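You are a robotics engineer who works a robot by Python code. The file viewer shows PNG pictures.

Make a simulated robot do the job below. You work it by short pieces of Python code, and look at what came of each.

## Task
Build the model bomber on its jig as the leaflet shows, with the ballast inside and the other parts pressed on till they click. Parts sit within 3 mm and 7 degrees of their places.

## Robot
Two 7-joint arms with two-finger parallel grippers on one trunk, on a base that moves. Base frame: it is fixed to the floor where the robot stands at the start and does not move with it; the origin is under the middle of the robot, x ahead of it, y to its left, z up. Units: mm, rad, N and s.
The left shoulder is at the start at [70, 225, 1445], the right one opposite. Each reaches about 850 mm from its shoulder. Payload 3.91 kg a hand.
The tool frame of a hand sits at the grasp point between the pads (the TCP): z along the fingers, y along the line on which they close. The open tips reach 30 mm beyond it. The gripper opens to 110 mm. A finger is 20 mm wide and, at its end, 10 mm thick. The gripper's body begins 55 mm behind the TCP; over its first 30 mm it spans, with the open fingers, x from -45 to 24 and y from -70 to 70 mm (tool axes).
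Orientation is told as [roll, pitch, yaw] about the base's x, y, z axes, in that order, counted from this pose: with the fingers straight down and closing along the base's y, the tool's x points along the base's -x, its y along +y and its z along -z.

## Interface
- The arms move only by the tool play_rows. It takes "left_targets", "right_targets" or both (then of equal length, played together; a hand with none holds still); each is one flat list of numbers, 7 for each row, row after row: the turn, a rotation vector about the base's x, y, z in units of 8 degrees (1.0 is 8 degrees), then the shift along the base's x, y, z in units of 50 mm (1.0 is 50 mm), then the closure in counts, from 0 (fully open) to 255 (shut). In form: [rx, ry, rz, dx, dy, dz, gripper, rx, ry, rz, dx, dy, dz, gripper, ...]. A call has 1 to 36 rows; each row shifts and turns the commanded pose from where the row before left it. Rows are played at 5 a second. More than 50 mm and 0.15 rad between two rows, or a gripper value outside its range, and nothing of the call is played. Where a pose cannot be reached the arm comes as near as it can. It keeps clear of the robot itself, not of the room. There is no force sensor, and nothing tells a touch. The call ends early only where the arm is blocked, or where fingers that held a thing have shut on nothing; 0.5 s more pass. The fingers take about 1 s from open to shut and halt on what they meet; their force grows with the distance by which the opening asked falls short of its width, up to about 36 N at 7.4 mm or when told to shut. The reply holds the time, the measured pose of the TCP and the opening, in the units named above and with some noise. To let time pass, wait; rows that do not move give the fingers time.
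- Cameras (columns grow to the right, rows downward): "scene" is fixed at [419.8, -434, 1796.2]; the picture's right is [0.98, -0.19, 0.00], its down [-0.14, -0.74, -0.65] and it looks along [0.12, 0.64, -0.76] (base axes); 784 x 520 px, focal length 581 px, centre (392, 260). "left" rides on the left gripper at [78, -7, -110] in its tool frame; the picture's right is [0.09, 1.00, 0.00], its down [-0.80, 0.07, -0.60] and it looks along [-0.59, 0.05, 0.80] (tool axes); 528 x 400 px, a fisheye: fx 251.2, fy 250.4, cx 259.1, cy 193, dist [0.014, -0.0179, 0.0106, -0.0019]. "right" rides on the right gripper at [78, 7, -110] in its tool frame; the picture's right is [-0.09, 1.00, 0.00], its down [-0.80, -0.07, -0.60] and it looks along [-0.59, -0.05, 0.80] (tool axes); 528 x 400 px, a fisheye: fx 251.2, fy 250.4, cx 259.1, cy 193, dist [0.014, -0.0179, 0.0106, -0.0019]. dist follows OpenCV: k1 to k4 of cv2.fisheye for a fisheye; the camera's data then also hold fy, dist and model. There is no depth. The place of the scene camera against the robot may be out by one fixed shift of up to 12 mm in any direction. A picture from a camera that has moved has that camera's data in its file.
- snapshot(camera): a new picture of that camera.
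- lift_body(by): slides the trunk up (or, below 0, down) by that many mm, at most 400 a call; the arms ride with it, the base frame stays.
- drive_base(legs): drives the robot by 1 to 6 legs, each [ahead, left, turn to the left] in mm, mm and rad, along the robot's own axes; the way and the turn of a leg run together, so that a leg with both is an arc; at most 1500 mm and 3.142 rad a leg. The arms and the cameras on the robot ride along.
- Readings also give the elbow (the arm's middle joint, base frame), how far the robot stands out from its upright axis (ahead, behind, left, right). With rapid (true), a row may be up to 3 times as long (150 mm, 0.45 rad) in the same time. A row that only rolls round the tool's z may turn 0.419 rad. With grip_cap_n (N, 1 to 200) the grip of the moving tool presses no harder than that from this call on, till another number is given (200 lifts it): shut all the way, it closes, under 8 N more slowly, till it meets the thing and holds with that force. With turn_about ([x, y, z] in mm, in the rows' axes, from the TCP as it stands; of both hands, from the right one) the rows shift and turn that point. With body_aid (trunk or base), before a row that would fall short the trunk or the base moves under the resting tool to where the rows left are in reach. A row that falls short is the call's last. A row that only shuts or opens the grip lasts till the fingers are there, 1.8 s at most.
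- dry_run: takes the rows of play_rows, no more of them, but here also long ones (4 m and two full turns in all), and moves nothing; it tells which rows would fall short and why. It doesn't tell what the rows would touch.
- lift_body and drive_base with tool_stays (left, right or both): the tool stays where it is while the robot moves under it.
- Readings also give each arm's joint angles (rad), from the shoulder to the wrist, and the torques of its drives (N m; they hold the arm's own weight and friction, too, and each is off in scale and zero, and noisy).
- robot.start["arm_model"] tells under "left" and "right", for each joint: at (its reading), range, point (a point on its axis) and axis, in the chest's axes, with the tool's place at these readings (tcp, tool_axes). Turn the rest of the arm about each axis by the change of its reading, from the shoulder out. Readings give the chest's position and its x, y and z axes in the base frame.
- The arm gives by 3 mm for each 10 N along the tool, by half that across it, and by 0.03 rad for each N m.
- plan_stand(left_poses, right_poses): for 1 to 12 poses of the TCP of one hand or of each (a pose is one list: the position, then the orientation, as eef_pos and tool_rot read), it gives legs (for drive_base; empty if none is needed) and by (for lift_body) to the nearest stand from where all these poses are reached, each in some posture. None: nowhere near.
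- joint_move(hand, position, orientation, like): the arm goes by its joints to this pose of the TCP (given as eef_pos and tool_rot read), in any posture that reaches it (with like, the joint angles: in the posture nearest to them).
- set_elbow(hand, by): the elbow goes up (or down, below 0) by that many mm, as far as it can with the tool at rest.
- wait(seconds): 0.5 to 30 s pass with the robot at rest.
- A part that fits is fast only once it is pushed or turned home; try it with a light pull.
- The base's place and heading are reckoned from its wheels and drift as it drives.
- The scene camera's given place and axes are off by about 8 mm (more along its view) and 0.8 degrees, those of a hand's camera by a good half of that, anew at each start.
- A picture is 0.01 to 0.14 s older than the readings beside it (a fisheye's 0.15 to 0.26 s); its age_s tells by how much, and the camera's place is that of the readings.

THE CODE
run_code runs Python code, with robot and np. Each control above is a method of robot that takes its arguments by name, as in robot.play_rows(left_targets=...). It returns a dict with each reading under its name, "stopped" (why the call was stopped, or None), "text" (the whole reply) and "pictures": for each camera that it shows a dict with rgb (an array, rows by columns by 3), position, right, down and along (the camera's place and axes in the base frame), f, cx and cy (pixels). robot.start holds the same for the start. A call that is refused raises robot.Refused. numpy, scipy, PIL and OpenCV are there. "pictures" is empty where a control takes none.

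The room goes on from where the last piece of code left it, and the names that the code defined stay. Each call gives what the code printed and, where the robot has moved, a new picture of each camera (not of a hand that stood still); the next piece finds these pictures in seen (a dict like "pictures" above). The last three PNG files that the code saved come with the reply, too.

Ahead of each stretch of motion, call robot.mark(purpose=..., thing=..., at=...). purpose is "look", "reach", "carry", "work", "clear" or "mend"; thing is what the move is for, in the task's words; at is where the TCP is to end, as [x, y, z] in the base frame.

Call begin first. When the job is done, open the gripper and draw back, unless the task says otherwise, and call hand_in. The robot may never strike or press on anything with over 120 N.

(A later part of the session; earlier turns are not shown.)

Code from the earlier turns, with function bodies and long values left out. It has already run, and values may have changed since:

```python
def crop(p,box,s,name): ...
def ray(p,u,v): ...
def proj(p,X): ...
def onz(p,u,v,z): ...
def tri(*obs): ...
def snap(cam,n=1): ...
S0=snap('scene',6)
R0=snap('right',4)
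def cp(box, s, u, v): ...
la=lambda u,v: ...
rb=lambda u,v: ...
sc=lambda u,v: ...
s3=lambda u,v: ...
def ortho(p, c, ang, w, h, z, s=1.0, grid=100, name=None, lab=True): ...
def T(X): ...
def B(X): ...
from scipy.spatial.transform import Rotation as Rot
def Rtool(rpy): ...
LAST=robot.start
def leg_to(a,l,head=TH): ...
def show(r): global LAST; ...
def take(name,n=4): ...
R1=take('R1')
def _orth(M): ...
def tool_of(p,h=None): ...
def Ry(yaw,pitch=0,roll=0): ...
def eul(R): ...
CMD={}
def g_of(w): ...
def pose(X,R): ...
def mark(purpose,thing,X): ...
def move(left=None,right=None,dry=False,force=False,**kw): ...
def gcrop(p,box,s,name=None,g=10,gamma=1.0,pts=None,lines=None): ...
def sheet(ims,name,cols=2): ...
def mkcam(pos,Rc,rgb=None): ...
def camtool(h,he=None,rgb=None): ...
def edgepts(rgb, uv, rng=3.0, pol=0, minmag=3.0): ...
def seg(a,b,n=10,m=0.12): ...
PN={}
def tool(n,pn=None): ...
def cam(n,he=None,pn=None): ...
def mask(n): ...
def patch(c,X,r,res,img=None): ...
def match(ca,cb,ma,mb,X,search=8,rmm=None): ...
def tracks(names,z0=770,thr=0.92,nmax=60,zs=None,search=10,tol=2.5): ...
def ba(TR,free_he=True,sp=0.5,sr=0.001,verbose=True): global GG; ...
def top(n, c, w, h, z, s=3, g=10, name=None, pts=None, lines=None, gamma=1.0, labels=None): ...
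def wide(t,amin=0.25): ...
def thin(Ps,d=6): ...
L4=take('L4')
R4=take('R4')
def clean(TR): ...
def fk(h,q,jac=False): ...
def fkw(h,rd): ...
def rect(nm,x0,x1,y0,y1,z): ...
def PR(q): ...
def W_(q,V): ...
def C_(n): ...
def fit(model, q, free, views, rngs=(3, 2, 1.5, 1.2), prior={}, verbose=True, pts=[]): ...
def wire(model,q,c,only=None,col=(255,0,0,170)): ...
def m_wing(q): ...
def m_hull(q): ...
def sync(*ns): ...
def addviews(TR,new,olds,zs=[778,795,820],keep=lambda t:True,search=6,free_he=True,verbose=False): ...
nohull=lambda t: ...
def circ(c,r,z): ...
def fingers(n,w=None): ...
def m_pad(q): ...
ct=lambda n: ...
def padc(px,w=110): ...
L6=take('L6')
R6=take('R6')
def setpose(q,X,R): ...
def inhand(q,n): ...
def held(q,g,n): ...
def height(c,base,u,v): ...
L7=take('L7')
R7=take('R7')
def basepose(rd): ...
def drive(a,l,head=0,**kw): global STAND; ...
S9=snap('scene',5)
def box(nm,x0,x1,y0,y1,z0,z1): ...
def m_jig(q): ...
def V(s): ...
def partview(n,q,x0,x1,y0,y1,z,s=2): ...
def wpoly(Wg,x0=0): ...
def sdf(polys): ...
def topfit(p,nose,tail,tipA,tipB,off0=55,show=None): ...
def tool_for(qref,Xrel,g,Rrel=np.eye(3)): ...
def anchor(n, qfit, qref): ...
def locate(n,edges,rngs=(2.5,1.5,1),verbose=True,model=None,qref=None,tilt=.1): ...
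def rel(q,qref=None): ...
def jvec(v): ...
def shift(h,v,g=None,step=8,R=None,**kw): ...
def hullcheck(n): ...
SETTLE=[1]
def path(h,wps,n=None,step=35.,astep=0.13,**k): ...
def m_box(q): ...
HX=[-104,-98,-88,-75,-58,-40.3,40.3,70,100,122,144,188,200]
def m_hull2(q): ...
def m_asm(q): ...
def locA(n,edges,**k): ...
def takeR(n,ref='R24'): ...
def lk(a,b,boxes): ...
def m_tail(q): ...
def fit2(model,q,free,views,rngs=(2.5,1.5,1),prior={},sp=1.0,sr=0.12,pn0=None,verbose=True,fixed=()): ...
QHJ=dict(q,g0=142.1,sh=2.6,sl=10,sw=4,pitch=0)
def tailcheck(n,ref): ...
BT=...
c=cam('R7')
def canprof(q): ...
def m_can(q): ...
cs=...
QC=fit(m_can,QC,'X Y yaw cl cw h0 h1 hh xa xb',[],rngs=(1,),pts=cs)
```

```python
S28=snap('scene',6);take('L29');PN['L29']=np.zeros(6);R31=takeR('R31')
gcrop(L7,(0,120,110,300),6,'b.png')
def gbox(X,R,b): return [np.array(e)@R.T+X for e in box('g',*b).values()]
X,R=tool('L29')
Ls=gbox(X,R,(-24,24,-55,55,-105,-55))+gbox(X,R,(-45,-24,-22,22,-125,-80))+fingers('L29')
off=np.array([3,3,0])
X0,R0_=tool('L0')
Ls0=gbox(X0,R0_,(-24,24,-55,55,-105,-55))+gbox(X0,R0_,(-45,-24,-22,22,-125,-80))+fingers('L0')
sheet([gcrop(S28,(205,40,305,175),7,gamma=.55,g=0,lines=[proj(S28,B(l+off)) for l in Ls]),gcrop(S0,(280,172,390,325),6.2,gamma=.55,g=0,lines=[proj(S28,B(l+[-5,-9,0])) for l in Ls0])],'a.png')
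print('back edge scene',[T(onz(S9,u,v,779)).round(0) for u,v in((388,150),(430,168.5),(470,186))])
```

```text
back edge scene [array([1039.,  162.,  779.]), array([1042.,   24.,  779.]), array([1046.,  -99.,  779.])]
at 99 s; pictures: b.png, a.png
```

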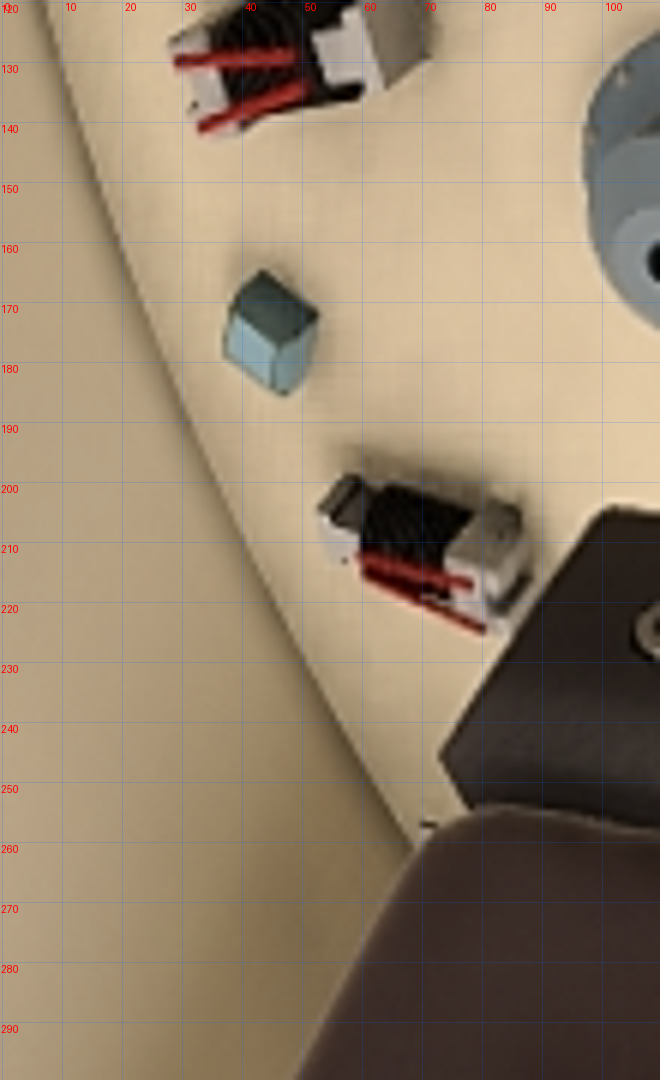

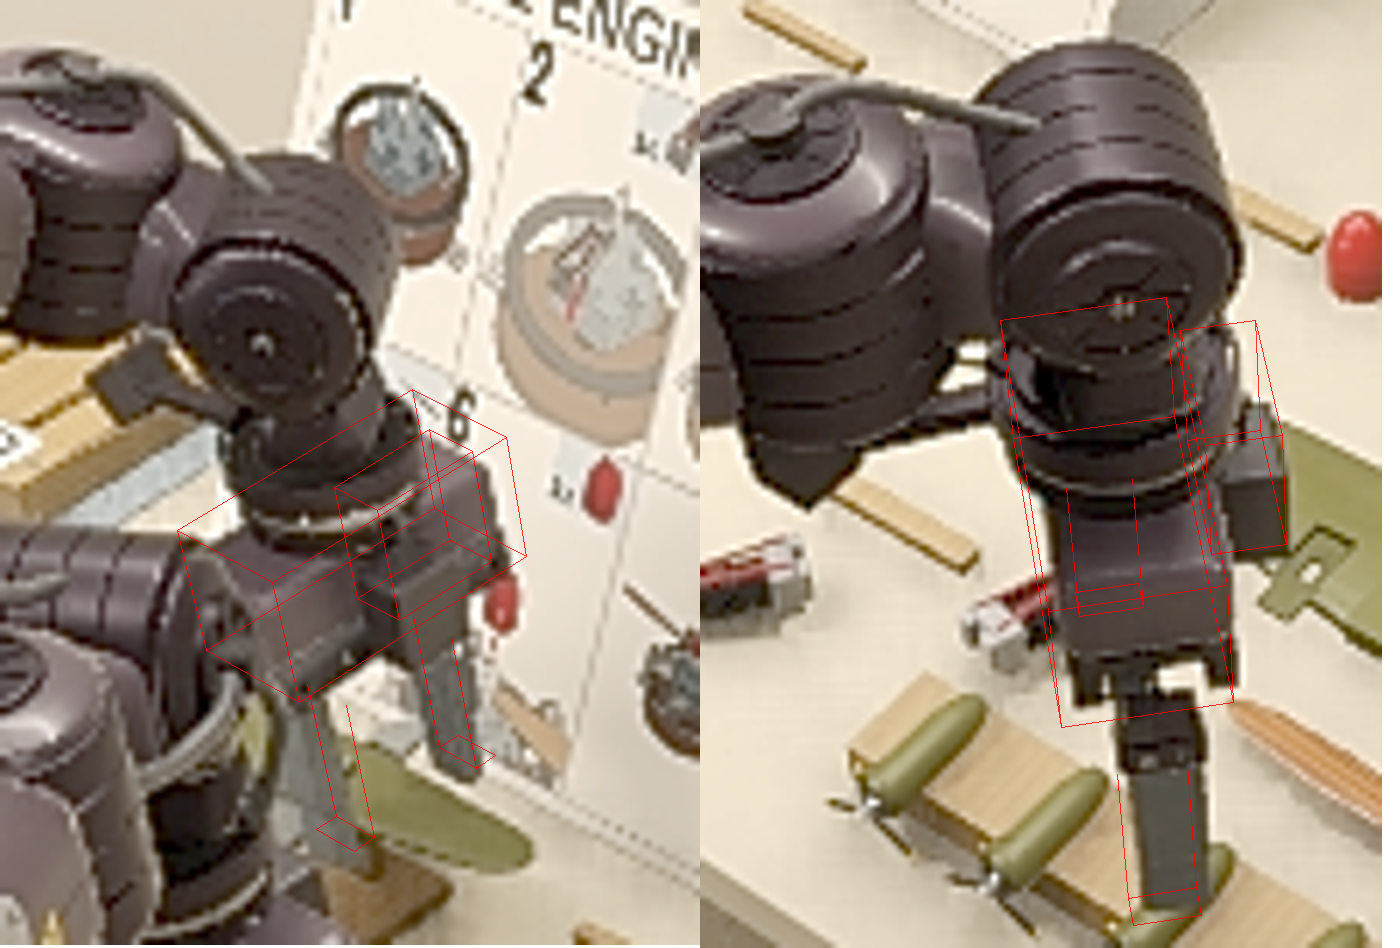

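```python
c=cam('L7');print('back edge L7',[onz(c,u,v,779.5).round(0) for u,v in((10,131),(20,161),(30.5,188),(50,229))])
c=cam('L0');print('back edge L0',[onz(c,*cp((150,0),3.7,u,v),779.5).round(0) for u,v in((1075,975),(1277,845))])
gcrop(R0,(290,40,528,240),6,'a.png',gamma=.7)
gcrop(R1,(40,0,240,130),6,'b.png',gamma=.8)
```

```text
back edge L7 [array([1049.,  -89.,  780.]), array([1049.,  -41.,  780.]), array([1050.,    7.,  780.]), array([1052.,   93.,  780.])]
back edge L0 [array([1052.,    1.,  780.]), array([1051.,  174.,  780.])]
at 99 s; pictures: a.png, b.png
```

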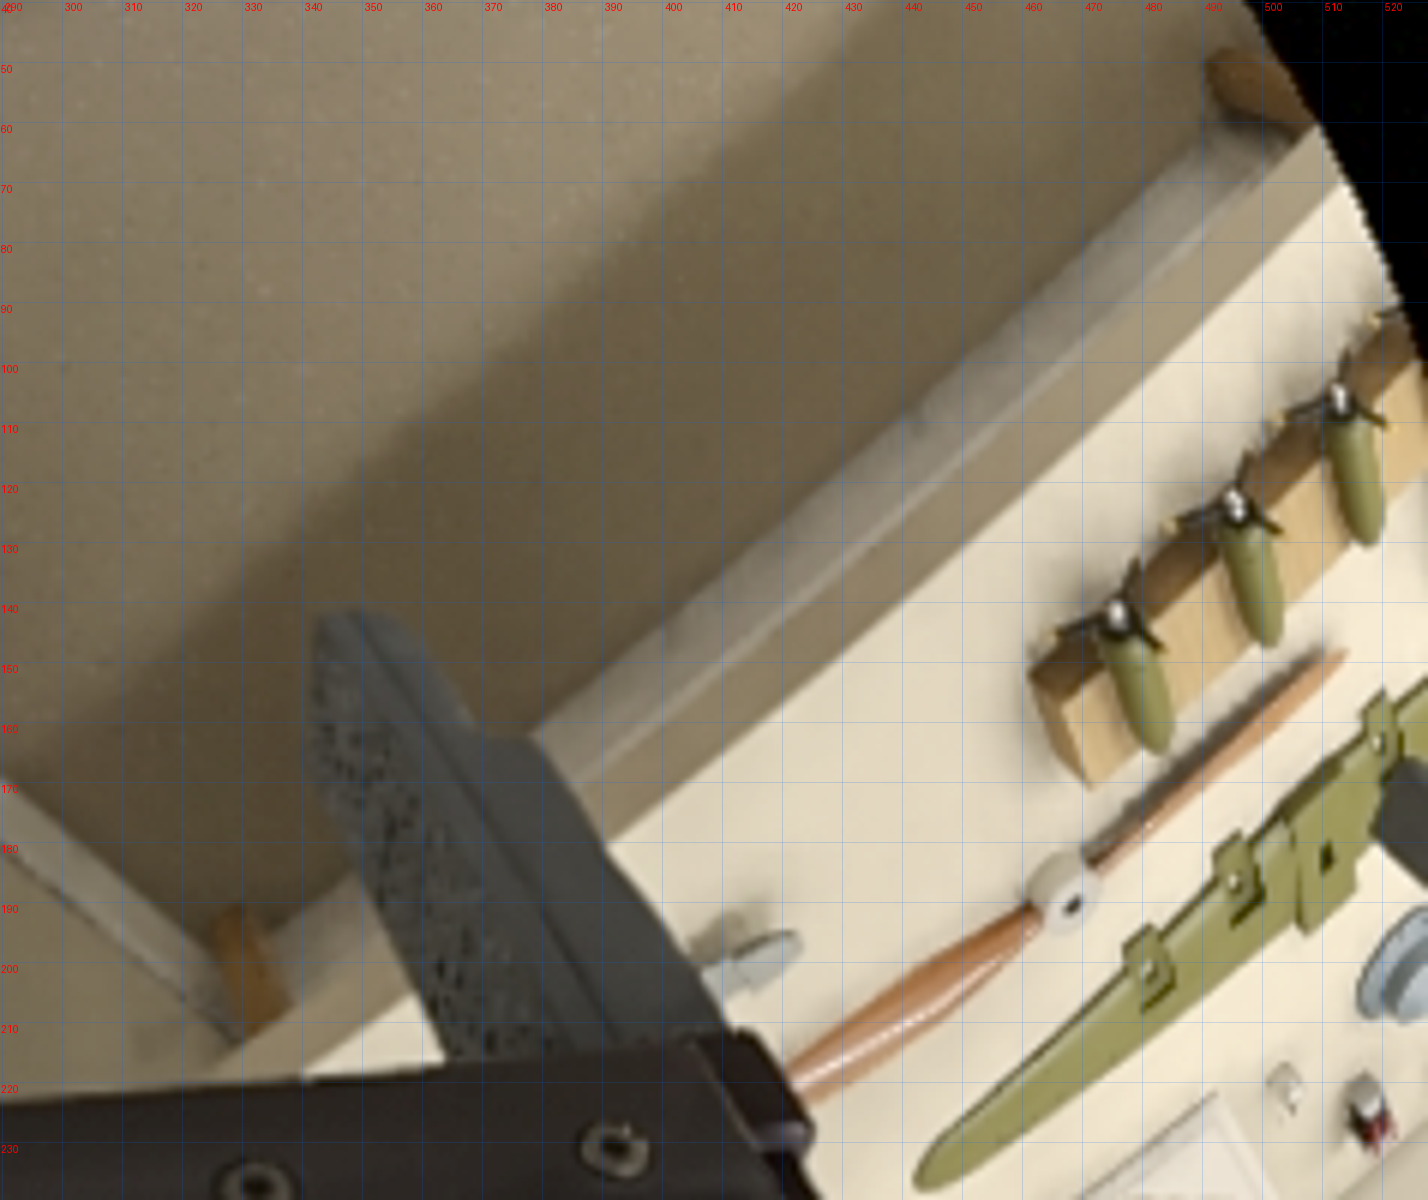

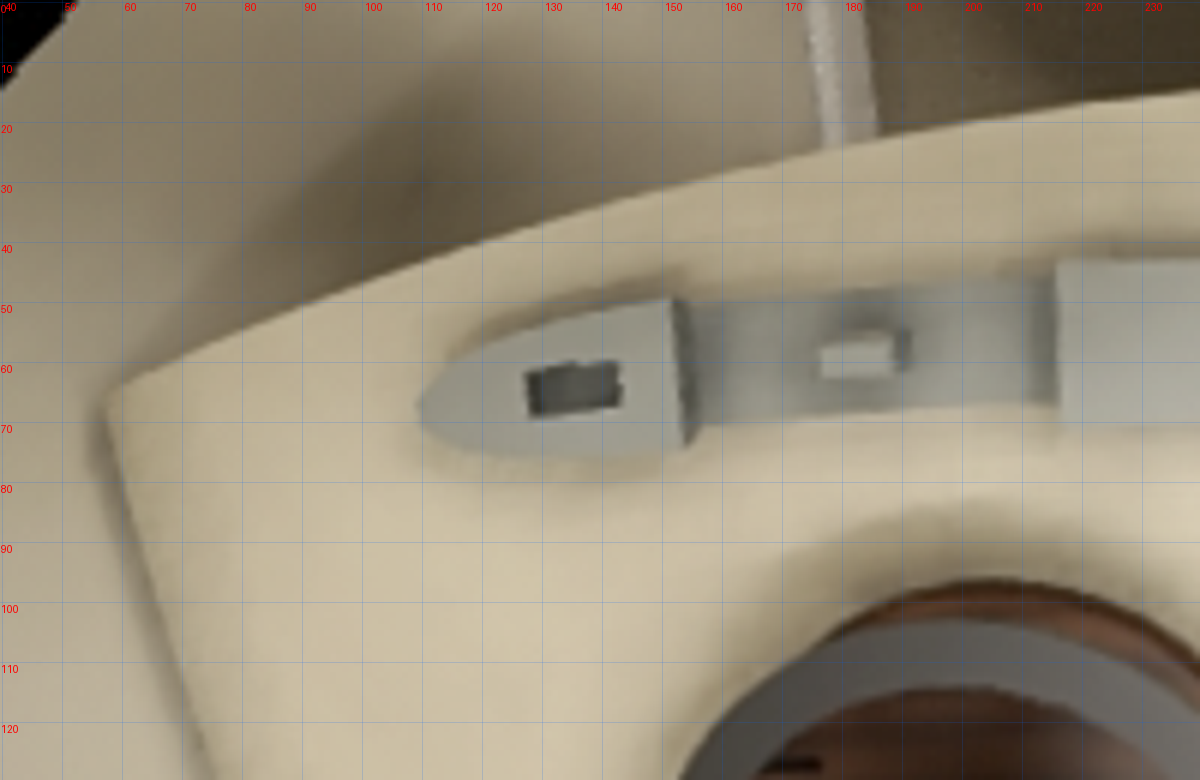

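```python
c=cam('R0');print('back skirting foot',[onz(c,u,v,0).round(0) for u,v in((379,161),(420,126),(460,92),(490,64))],'table front',[onz(c,u,v,779.5).round(0) for u,v in((392,180),(450,131),(510,74))])
print('side skirting foot',[onz(c,u,v,0).round(0) for u,v in((291,170),(320,193))],onz(cam('R1'),184,10,0).round(0),onz(cam('R1'),57.3,66,779.5).round(0))
def Rtilt(yaw,back): return Ry(yaw)@Rot.from_euler('y',-back,degrees=True).as_matrix()
print(Rtilt(0,20)[:,2])
for yaw,back in((53,0),(53,8),(-127,-8)):
    print(yaw,back,robot.plan_stand(left_poses=[pose([990,-35,815],Rtilt(yaw,back))],right_poses=[pose([790,-668,811],Ry(0))])['text'])
```

```text
back skirting foot [array([1036., -361.,    0.]), array([1035.,  -58.,    0.]), array([1046.,  264.,    0.]), array([1050.,  556.,    0.])] table front [array([ 461., -344.,  780.]), array([ 461., -209.,  780.]), array([463., -32., 780.])]
side skirting foot [array([ 724., -732.,    0.]), array([ 953., -726.,    0.])] [ 337. -728.    0.] [ 456. -731.  780.]
[ 0.342  0.    -0.94 ]
53 0 legs: [[150.0, -375.0, 0.0], [0.0, 0.0, -0.262]]
by: -200.0
53 8 legs: [[150.0, -375.0, 0.0], [0.0, 0.0, -0.262]]
by: -200.0
-127 -8 legs: [[150.0, -375.0, 0.0], [0.0, 0.0, -0.262]]
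by: -200.0
at 99 s; pictures: scene
```

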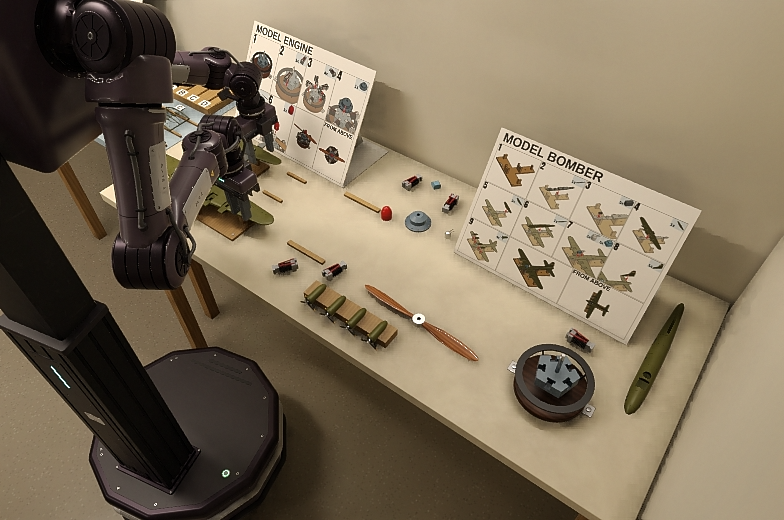

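```python
print('right front leg',onz(cam('R0'),262,136,0),onz(cam('R0'),270,136,0))
def relw(x,y,z):
    X,R=basepose(LAST);return X+R@[x,y,0]+[0,0,z]
X=CMD['left'][0].copy()
SETTLE[0]=0
mark('reach','upper fuselage half (right hand) and canopy (left hand)',[790,-657,812])
move(left=[(X+[0,0,30],None,None),(X+[-25,30,62],None,None),(relw(380,200,922),Ry(-100),g_of(34))],right=[(relw(330,-300,922),Ry(11),g_of(52))])
L30=take('L30');R32=take('R32')
drive(420,-272,-1)
PN0=np.zeros(6)
L31=take('L31');R33=take('R33')
```

```text
right front leg [ 484.905 -690.842    0.   ] [ 513.065 -665.348    0.   ]
11 rows: every row is in reach
left t=102.5 cmd [590.3 588.5 922. ] [   0.    0. -100.] | read [589.5 588.8 923.4] w 34.7
   q [-0.108, -0.161, 0.262, 1.77, -1.168, -1.712, -1.075] tau [5.77, -0.9, -1.69, 8.01, 0.01, -0.03, -0.09] elb [ 278.  501. 1109.] trunk 40.0
right t=102.5 cmd [646.   89.1 922. ] [ 0.  0. 11.] | read [645.9  90.5 922.4] w 50.3
   q [-0.36, -0.124, 0.295, 1.986, -0.131, -1.607, -0.168] tau [2.59, 1.25, 0.5, 10.31, 0.14, -0.07, 0.06] elb [ 283.  118. 1118.] trunk 40.0
EXTRA ["left joints allow a turn about the tool's z of: [0.175, -1.222]", "right joints allow a turn about the tool's z of: [4.189, -0.873]"]
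t 106.7 stopped None
left [806.707 -73.137 921.7  ] [  -0.229   -0.115 -112.141] w 34.7 q [-0.15, -0.129, 0.209, 1.806, -0.974, -1.681, -1.215] tau [5.16, -0.89, -1.5, 8.5, -0.01, -0.1, -0.09] elb [ 469.998  -87.703 1106.1  ]
right [ 756.557 -572.524  921.6  ] [ 0.344 -0.057 -1.274] w 50.3 q [-0.361, -0.122, 0.291, 1.991, -0.131, -1.609, -0.164] tau [2.51, 0.49, 0.6, 10.28, 0.1, -0.07, -0.01] elb [ 408.814 -467.748 1120.6  ]
base [ 431.547 -272.22 ] 0.04372197335098578 chest z 1405.4 [441.0, 265.0, 306.0, 355.0]
[]
at 107 s; pictures: scene, right, left
```

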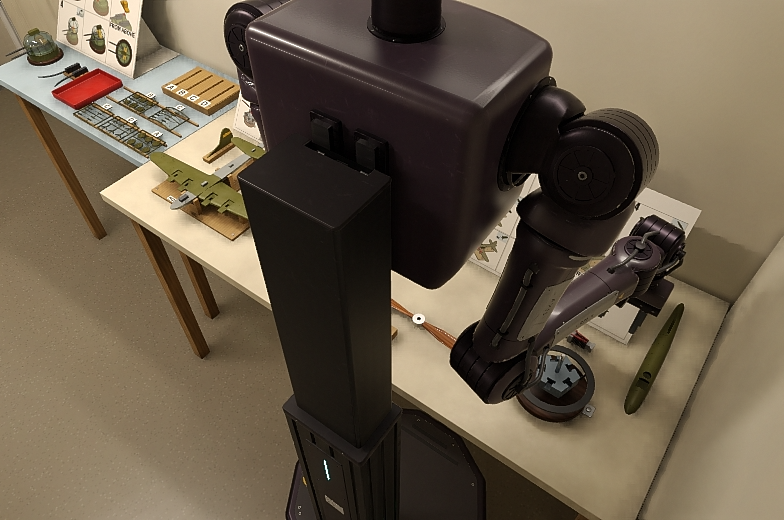

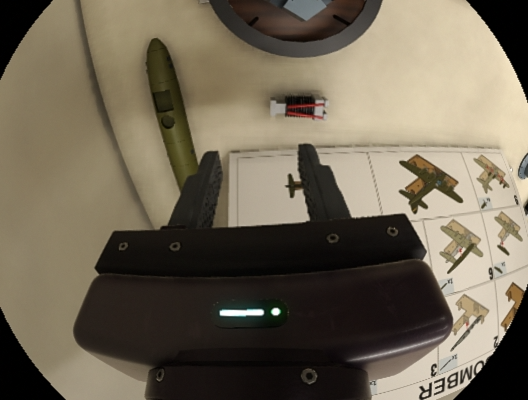

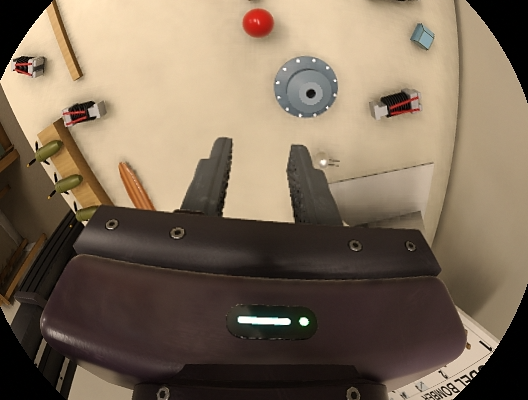

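```python
ZT=779.5
sheet([top('R33',(770,-665),190,260,ZT,5,20,gamma=.7),top('L31',(950,-100),220,260,ZT,5,20)],'a.png')
sheet([gcrop(L31,(404,16,444,56),17,g=5),gcrop(L31,(305,140,345,180),17,g=5),gcrop(R33,(390,145,475,220),8,g=0,gamma=.7).rotate(180),gcrop(R33,(420,205,505,280),8,g=0,gamma=.8).rotate(180)],'b.png')
sync('L31','R33')
```

```text
sync left [-4.54 -0.92  0.96] [ 0.04  0.29 -0.17]
sync right [-5.93 -1.62 -1.39] [ 0.33  0.03 -0.23]
at 107 s; pictures: b.png
```

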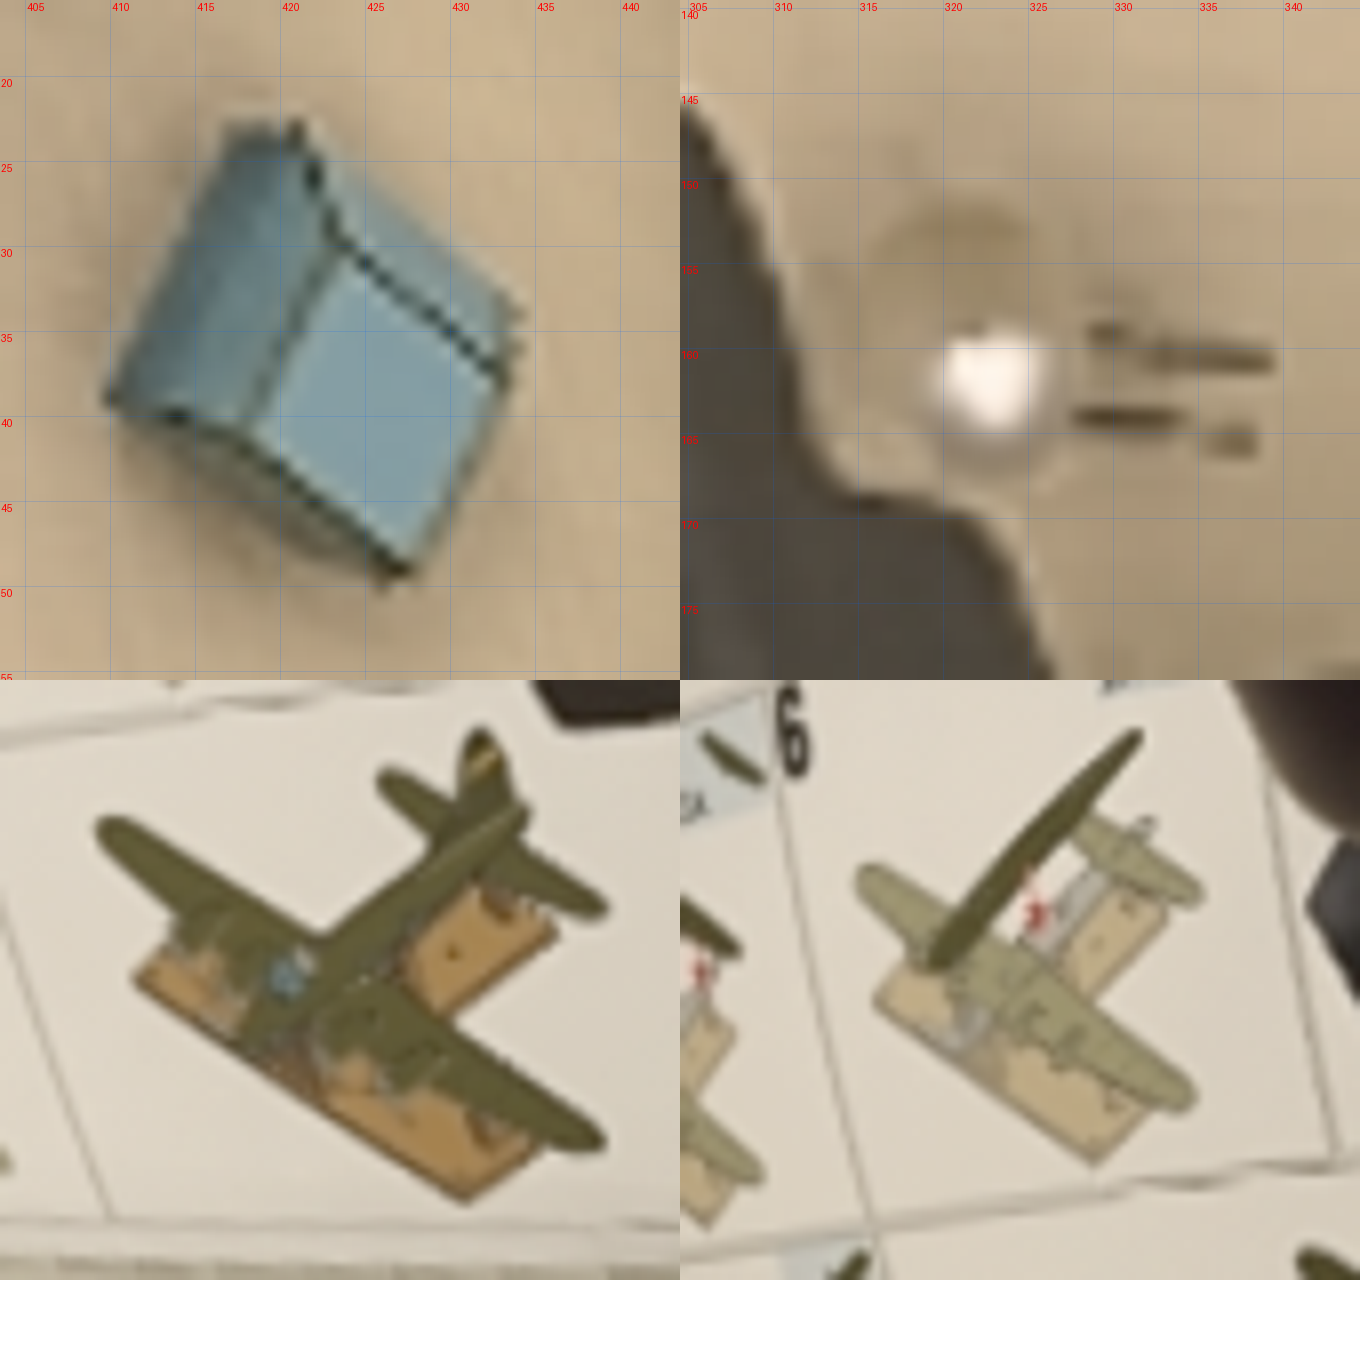

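View /workdir/runs/start0/a.png

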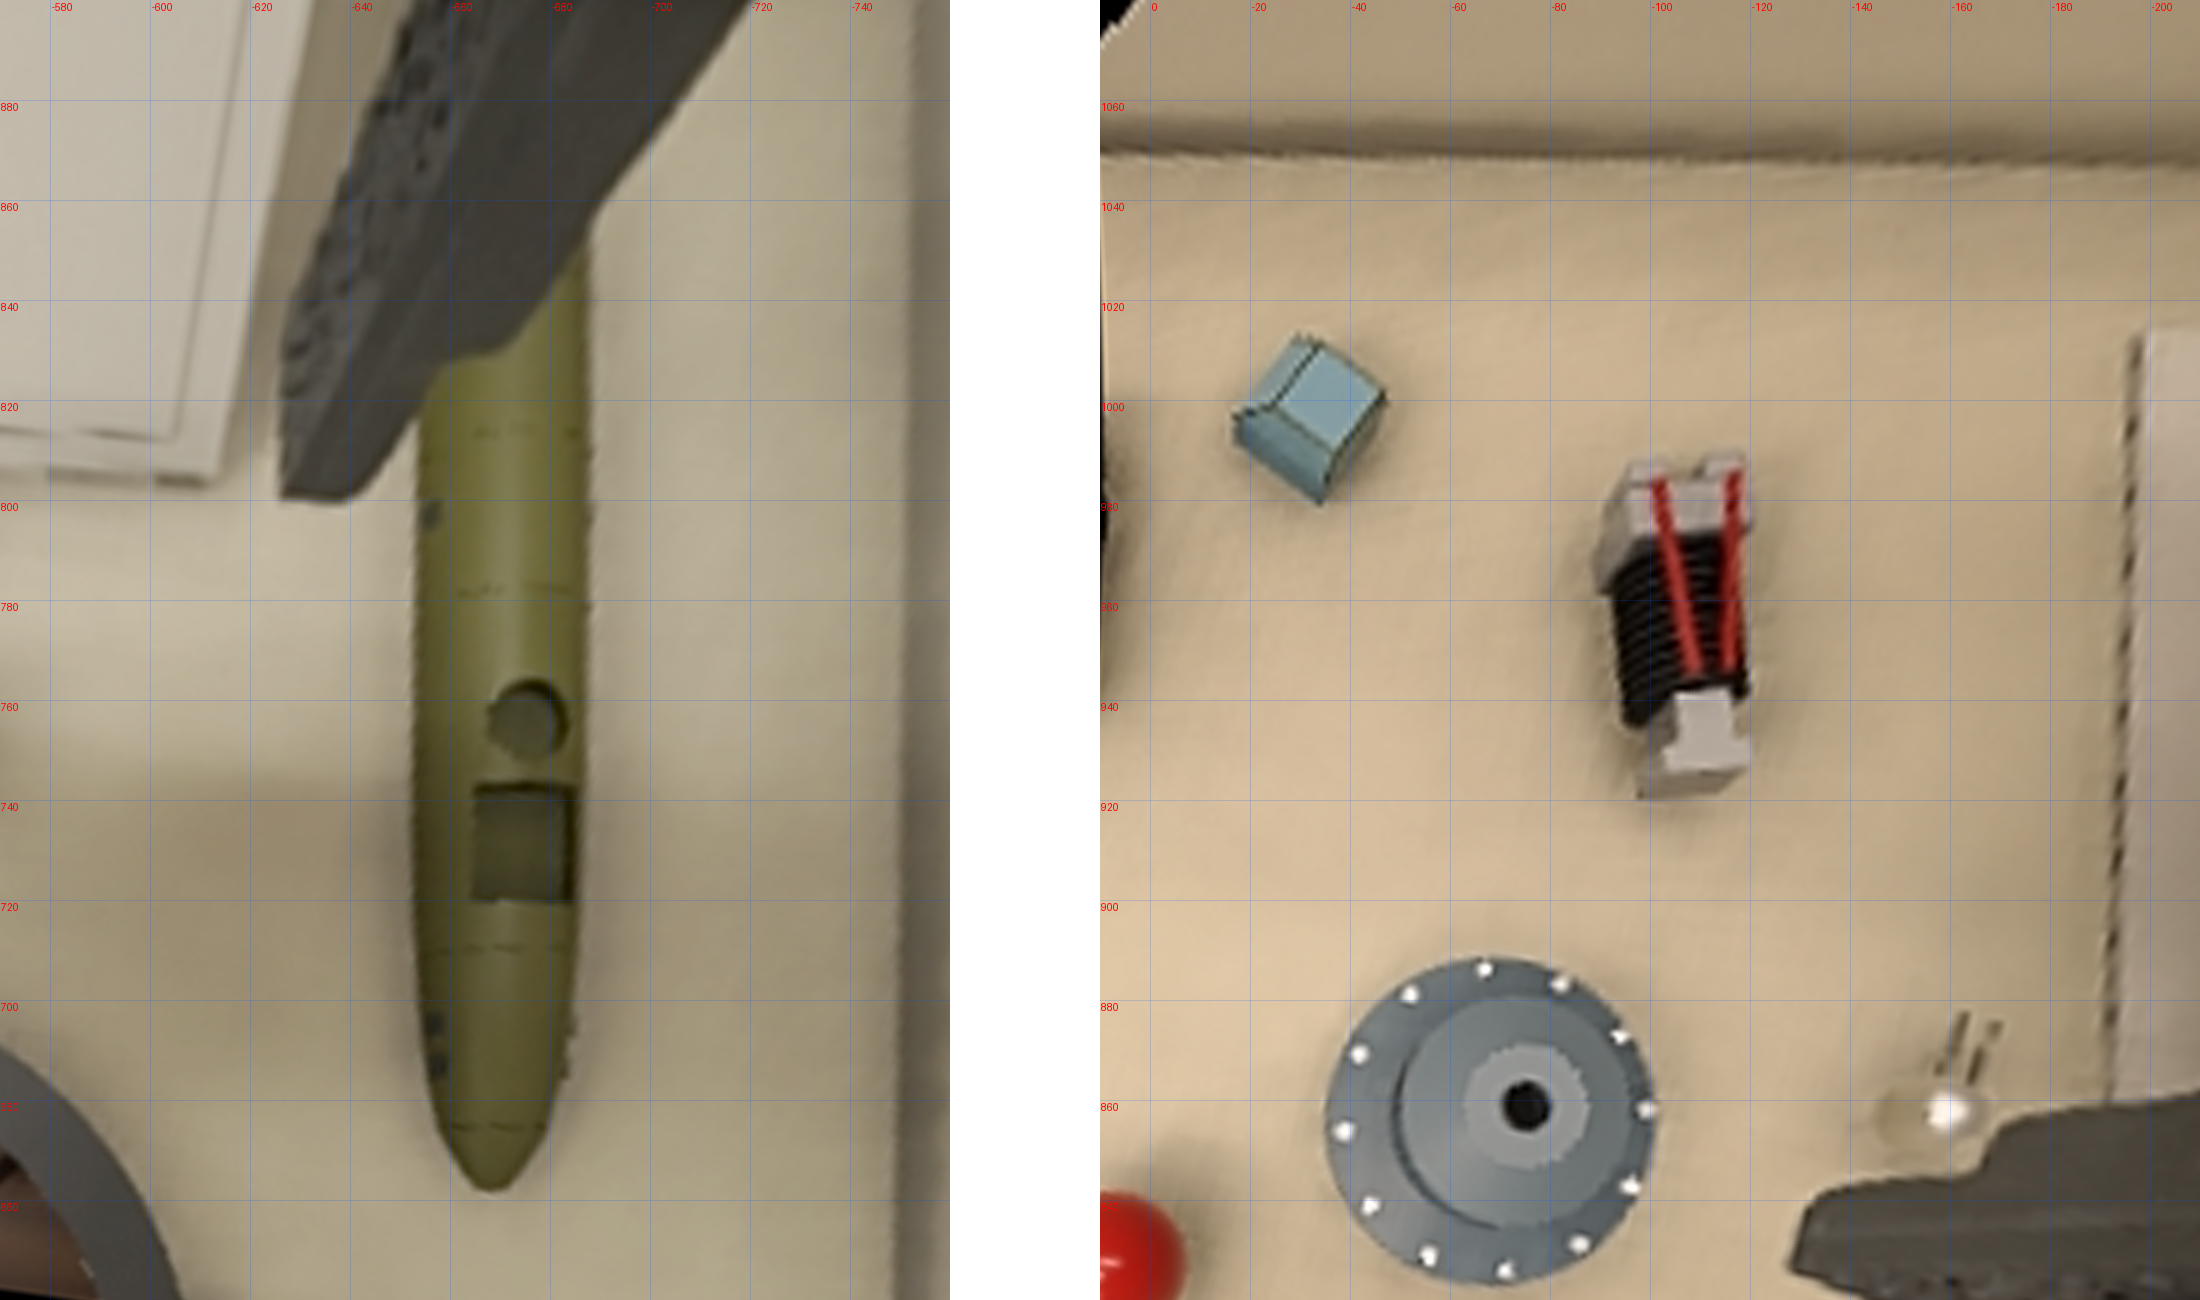

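```python
def m_can(q):
    l,w,t=q['cl']/2,q['cw']/2,q['tw']/2
    M=rect('B',-l,l,-w,w,0);M.update(rect('T',q['xt'],l,-t,t,q['hh']))
    for s,sn in((-1,'r'),(1,'l')):
        M['S'+sn]=((-l,s*w,q['hf']),(l,s*w,q['hs']));M['W'+sn]=((-l,s*w,q['hf']),(q['xt'],s*t,q['hh']));M['U'+sn]=((l,s*w,q['hs']),(l,s*t,q['hh']))
        M['Vf'+sn]=((-l,s*w,0),(-l,s*w,q['hf']));M['Vb'+sn]=((l,s*w,0),(l,s*w,q['hs']))
    M['Sf']=((-l,-w,q['hf']),(-l,w,q['hf']));return M
QC=dict(X=993,Y=-32,Z=ZT,roll=0,pitch=0,yaw=-127,cl=21,cw=19.4,tw=15.3,hs=9.3,hf=7,hh=14.4,xt=-3.5)
cs=[('L31',V(s),u,v) for s,u,v in [('cl/2,-cw/2,0',409.7,39.3),('-cl/2,-cw/2,0',416.6,22.6),('-cl/2,-cw/2,hf',421,22.6),('xt,-tw/2,hh',423.6,29.8),('cl/2,-tw/2,hh',417.6,41.3),('cl/2,tw/2,hh',427.7,49.5),('xt,tw/2,hh',433.5,37.8),('-cl/2,cw/2,hf',434,33.3)]]
QC=fit(m_can,QC,'X Y yaw cl hf xt tw hh',[],rngs=(1,),pts=cs)
Rc=Rtilt(QC['yaw'],-14);print(Rc[:,2])
Xc=W_(QC,(1.0,0,6.3))-Rc[:,2]*31.8;print(Xc)
GP=np.array([[x,y,z] for x in(-24,24) for y in(-52,52) for z in(-55,-105)]+[[x,y,z] for x,z in((88,-100),(106,-124),(85,-142)) for y in(-20,7)]+[[-45,y,-75] for y in(-22,22)])
print('max a of gripper',(GP@Rc.T+Xc)[:,0].round(0))
Xu=np.array([792.,-670.5,ZT+31+0.7]);Ru=Ry(-0.8)
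Xh=Xc-Rc[:,2]*32
WL=[(Xh+[-50,-12,40],Rc,None),(Xh,None,None)];WR=[(Xu+[-5,5,70],Ru,None),(Xu+[0,0,45],None,None)]
move(left=WL+[(Xc,None,None)],right=WR+[(Xu,None,None)],dry=True)
```

```text
X=992.77(0.72) Y=-30.92(0.22) yaw=-126.58(1.03) cl=22.21(0.50) hf=7.95(1.23) xt=-4.10(0.42) tw=15.12(0.52) hh=14.27(1.11)
  pts [[-0.5, -0.1], [0.5, 0.0], [0.1, 0.3], [-0.2, -0.1], [0.1, 0.2], [0.1, -0.1], [-0.0, -0.0], [-0.1, -0.1]]
[ 0.144  0.194 -0.97 ]
[987.592 -37.901 816.655]
max a of gripper [ 924.  917. 1008. 1000.  952.  945. 1035. 1028. 1008. 1030. 1015. 1037. 1000. 1022.  933.  968.]
8 rows: every row is in reach
at 107 s; pictures: scene
```

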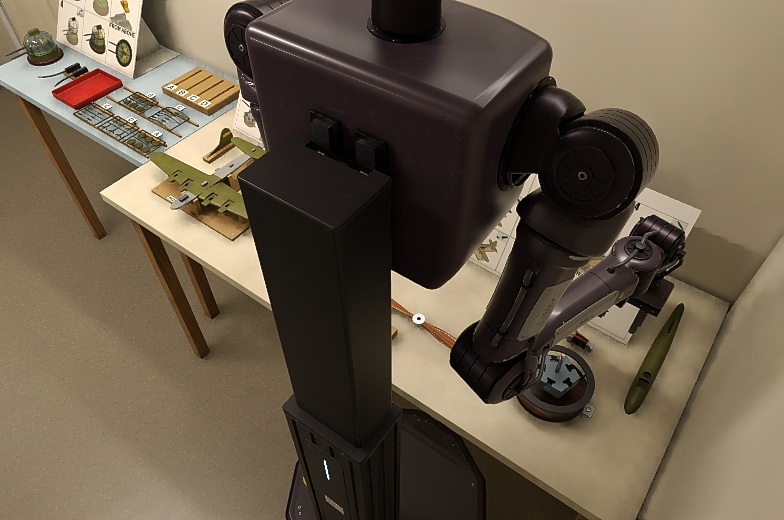

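```python
Rc=Rtilt(QC['yaw'],-12);Xc=W_(QC,(1.0,0,6.3))-Rc[:,2]*31.8;Xh=Xc-Rc[:,2]*26
SETTLE[0]=3
move(left=[(Xh+[-45,-12,42],Rc,None),(Xh,None,None)],right=WR)
L32=take('L32');R34=take('R34')
def m_top(q):
    M={}
    for i in range(len(HX)-1):
        for s,sn in((-1,'r'),(1,'l')): M['O%d%s'%(i,sn)]=((HX[i],s*(QHJ['o%d'%i]+q['do']),q['zo']),(HX[i+1],s*(QHJ['o%d'%(i+1)]+q['do']),q['zo']))
    M['N']=((q['nx'],-2,0),(q['nx'],2,0))
    M.update(rect('C',q['c0'],q['c1'],-q['cw']/2,q['cw']/2,q['cz']));M.update(rect('D',q['c0'],q['c1'],-q['cw']/2,q['cw']/2,q['dz']))
    M['Ef']=((q['c0'],-3,q['H']),(q['c0'],3,q['H']));M['Eb']=((q['c1'],-3,q['H']),(q['c1'],3,q['H']))
    r=q['tr'];zc=lambda y:q['H']*np.sqrt(1-(y/17)**2)
    for k in range(12):
        a0,a1=np.radians([30*k-15,30*k+15]);rr=r*1.02
        M['T%d'%k]=tuple((q['tx']+rr*np.cos(a),rr*np.sin(a),zc(rr*np.sin(a))) for a in(a0,a1));M['U%d'%k]=tuple((q['tx']+rr*np.cos(a),rr*np.sin(a),q['tz']) for a in(a0,a1))
    M.update(rect('F',q['f0'],q['f1'],-q['fw']/2,q['fw']/2,q['fz']))
    return M
QU=dict(X=766.5,Y=-670,Z=ZT,roll=0,pitch=0,yaw=-0.8,do=0,zo=1,nx=-104.7,c0=-49.3,c1=-27.4,cw=20,cz=9,dz=13.5,H=16.5,tx=-15.3,tr=7.6,tz=9,f0=112,f1=160,fw=5,fz=13)
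sheet([gcrop(R34,(205,0,305,230),6.5,gamma=.7,lines=wire(m_top,QU,'R34')),gcrop(L32,(215,100,305,190),8,lines=wire(m_can,QC,'L32'))],'a.png')
```

```text
7 rows: every row is in reach
left t=109.6 cmd [985.  -41.4 842.3] [   0.     12.   -126.58] | read [982.3 -42.3 842. ] w 34.7
   q [0.473, 0.281, -0.476, 0.958, -0.621, -1.141, -1.271] tau [13.09, 1.43, 3.07, 7.7, 0.19, -0.18, -0.06] elb [ 646.   27. 1152.] trunk 40.0
right t=109.6 cmd [ 792.  -670.5  856.2] [ 0.   0.  -0.8] | read [ 792.1 -667.7  857.2] w 50.3
   q [-0.117, -0.051, 0.543, 1.6, -0.18, -1.464, -0.354] tau [4.49, 3.77, 0.84, 10.13, 0.12, -0.05, 0.03] elb [ 477. -495. 1104.] trunk 40.0
EXTRA ["left joints allow a turn about the tool's z of: [3.316, -3.142]", "right joints allow a turn about the tool's z of: [2.967, -4.538]"]
at 110 s; pictures: scene, right, left, a.png
```

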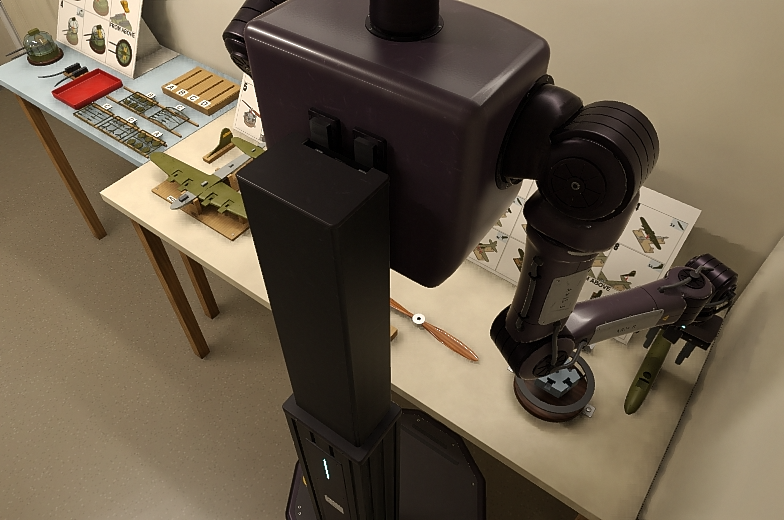

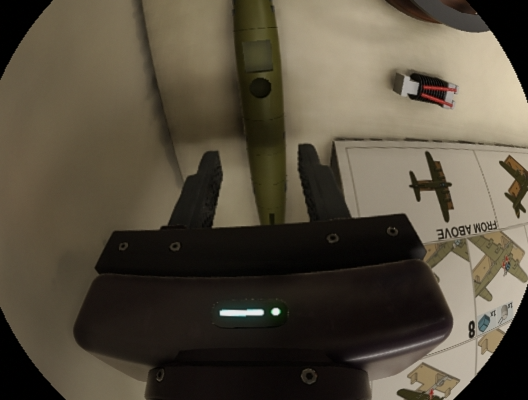

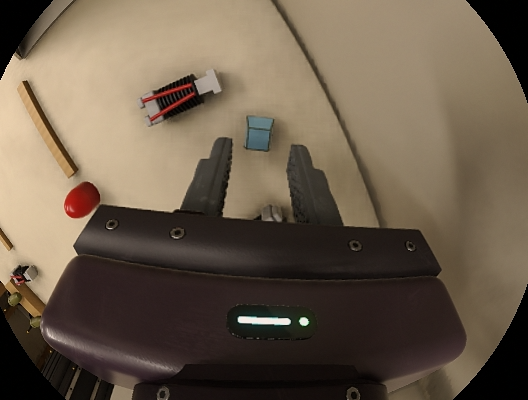

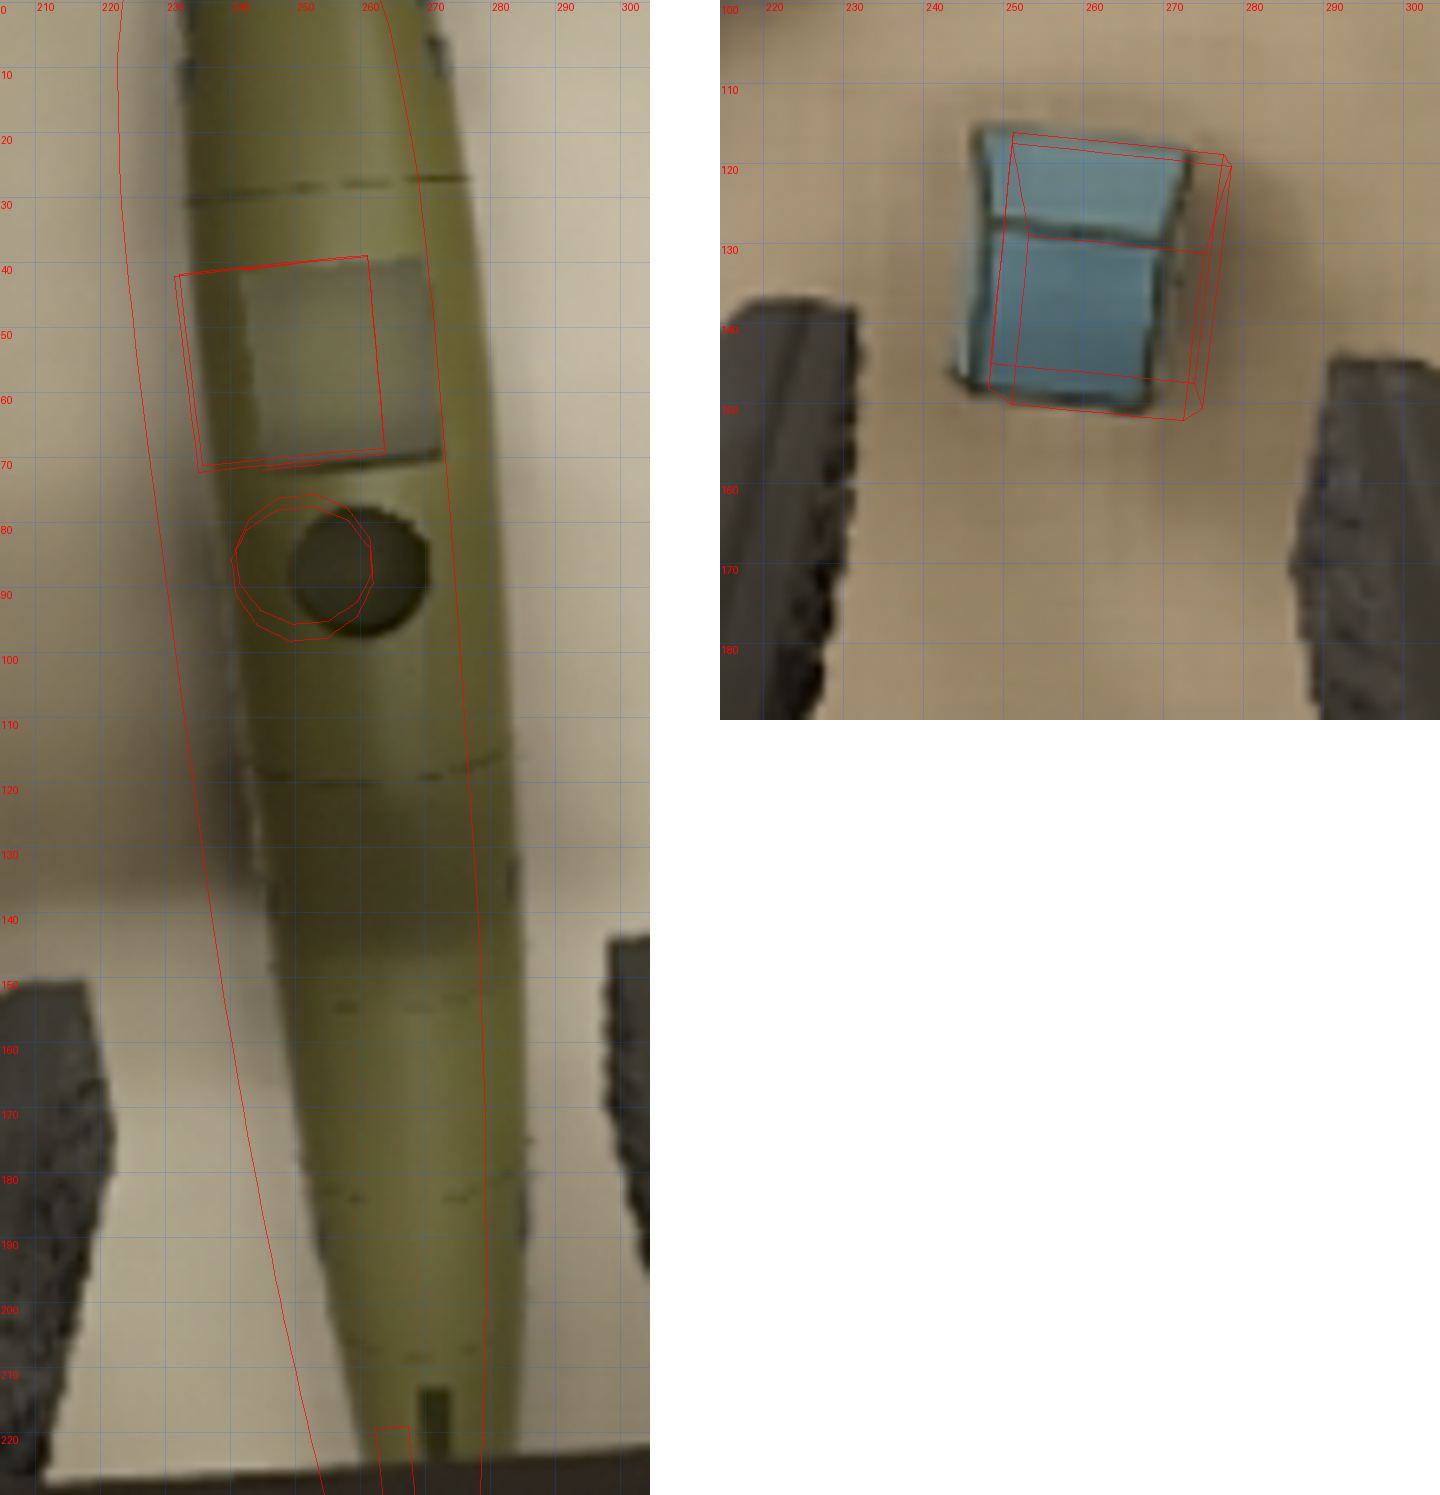

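```python
QU.update(Y=-663.4,f0=104,cw=19.7,tr=7.3);PN['R33']=np.array([0,6.6,0,0,0,0.]);PN['R34']=np.zeros(6)
EU34='O4r O4l O6r O6l O7r O7l Cf Cb Eb Dr Dl T0 T1 T11 T3 T9 T5 T6 T7 T2 T10 Ff'
def m_top2(q):
    M=m_top(q)
    for s,sn in((-1,'r'),(1,'l')): M['O5'+sn]=((HX[5],s*(QHJ['o5']+.15+q['do']),q['zo']),(HX[6],s*(QHJ['o6']+q['do']),q['zo']))
    return M
EU34+=' O5r O5l'
VU=[('R34',EU34),('R33','N O0r O0l O1l O2l O3l O4l O5l Ef Cb Eb Cr Dr Dl T0 U0 T6 T3 U9 T9')]
QU=fit(m_top2,QU,'X Y yaw',VU[:1],rngs=(3,2))
QU=fit2(m_top2,QU,'X Y yaw do c0 c1 cw cz dz H tx tr tz f0',VU,rngs=(2.5,1.5,1),sp=3,sr=.15,fixed=('R34',),pn0=np.array([0,6.6,0,0,0,0.]),prior=dict(H=1,dz=1))
PN['L32']=np.zeros(6)
cs=[('L32',V(s),u,v) for s,u,v in [('-cl/2,-cw/2,0',246.3,114.6),('-cl/2,cw/2,0',273.7,117.4),('xt,-tw/2,hh',248.2,127.3),('xt,tw/2,hh',270.6,130),('cl/2,-tw/2,hh',246.5,148),('cl/2,tw/2,hh',267.8,150.2),('cl/2,-cw/2,hs',243.4,146)]]
QC=fit(m_can,QC,'X Y yaw cl cw xt tw',[],rngs=(1,),pts=cs)
sheet([gcrop(R34,(215,0,305,230),6,gamma=.7,lines=wire(m_top2,QU,'R34')),gcrop(R33,(130,30,210,150),10,gamma=.7,lines=wire(m_top2,QU,'R33'))],'a.png')
sync('L32','R34')
```

```text
X=767.26(0.06) Y=-663.66(0.05) yaw=-0.82(0.06)
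  rms 0.75 off: [('R34', 'O4r', 0.71), ('R34', 'O4l', -0.99), ('R34', 'O6r', 0.82), ('R34', 'O6l', -0.58), ('R34', 'Eb', -0.69), ('R34', 'Dr', 0.51), ('R34', 'T9', -1.29), ('R34', 'T5', -0.61), ('R34', 'T6', -0.91), ('R34', 'T7', -1.0), ('R34', 'T10', -0.68), ('R34', 'O5r', 1.16), ('R34', 'O5l', -0.79)]
X=767.85(0.43) Y=-663.74(0.04) yaw=-0.77(0.05) do=-0.53(0.05) c0=-50.15(0.41) c1=-27.61(0.42) cw=19.40(0.16) cz=16.31(0.51) dz=15.23(0.41) H=16.95(0.43) tx=-16.29(0.43) tr=7.66(0.04) tz=15.62(0.60) f0=103.06(0.49)
  rms 0.28 off: [('R34', 'Dr', 0.57), ('R34', 'T9', -0.68), ('R33', 'N', -0.69), ('R33', 'Dr', -0.48)]
   R33 [ 1.92 -2.99 -4.17] [ 0.   -0.02 -0.  ]
X=990.70(0.13) Y=-28.14(0.13) yaw=-126.90(0.54) cl=21.83(0.27) cw=20.06(0.38) xt=-3.81(0.28) tw=15.25(0.31)
  pts [[0.1, -0.0], [-0.1, 0.0], [0.2, 0.2], [-0.1, -0.2], [-0.1, 0.0], [0.2, -0.0], [-0.2, 0.0]]
sync left [-2.24  0.64  0.68] [-0.22 -0.12  0.08]
sync right [-0.14  2.16  1.02] [-0.08 -0.15 -0.04]
at 110 s; pictures: a.png
```

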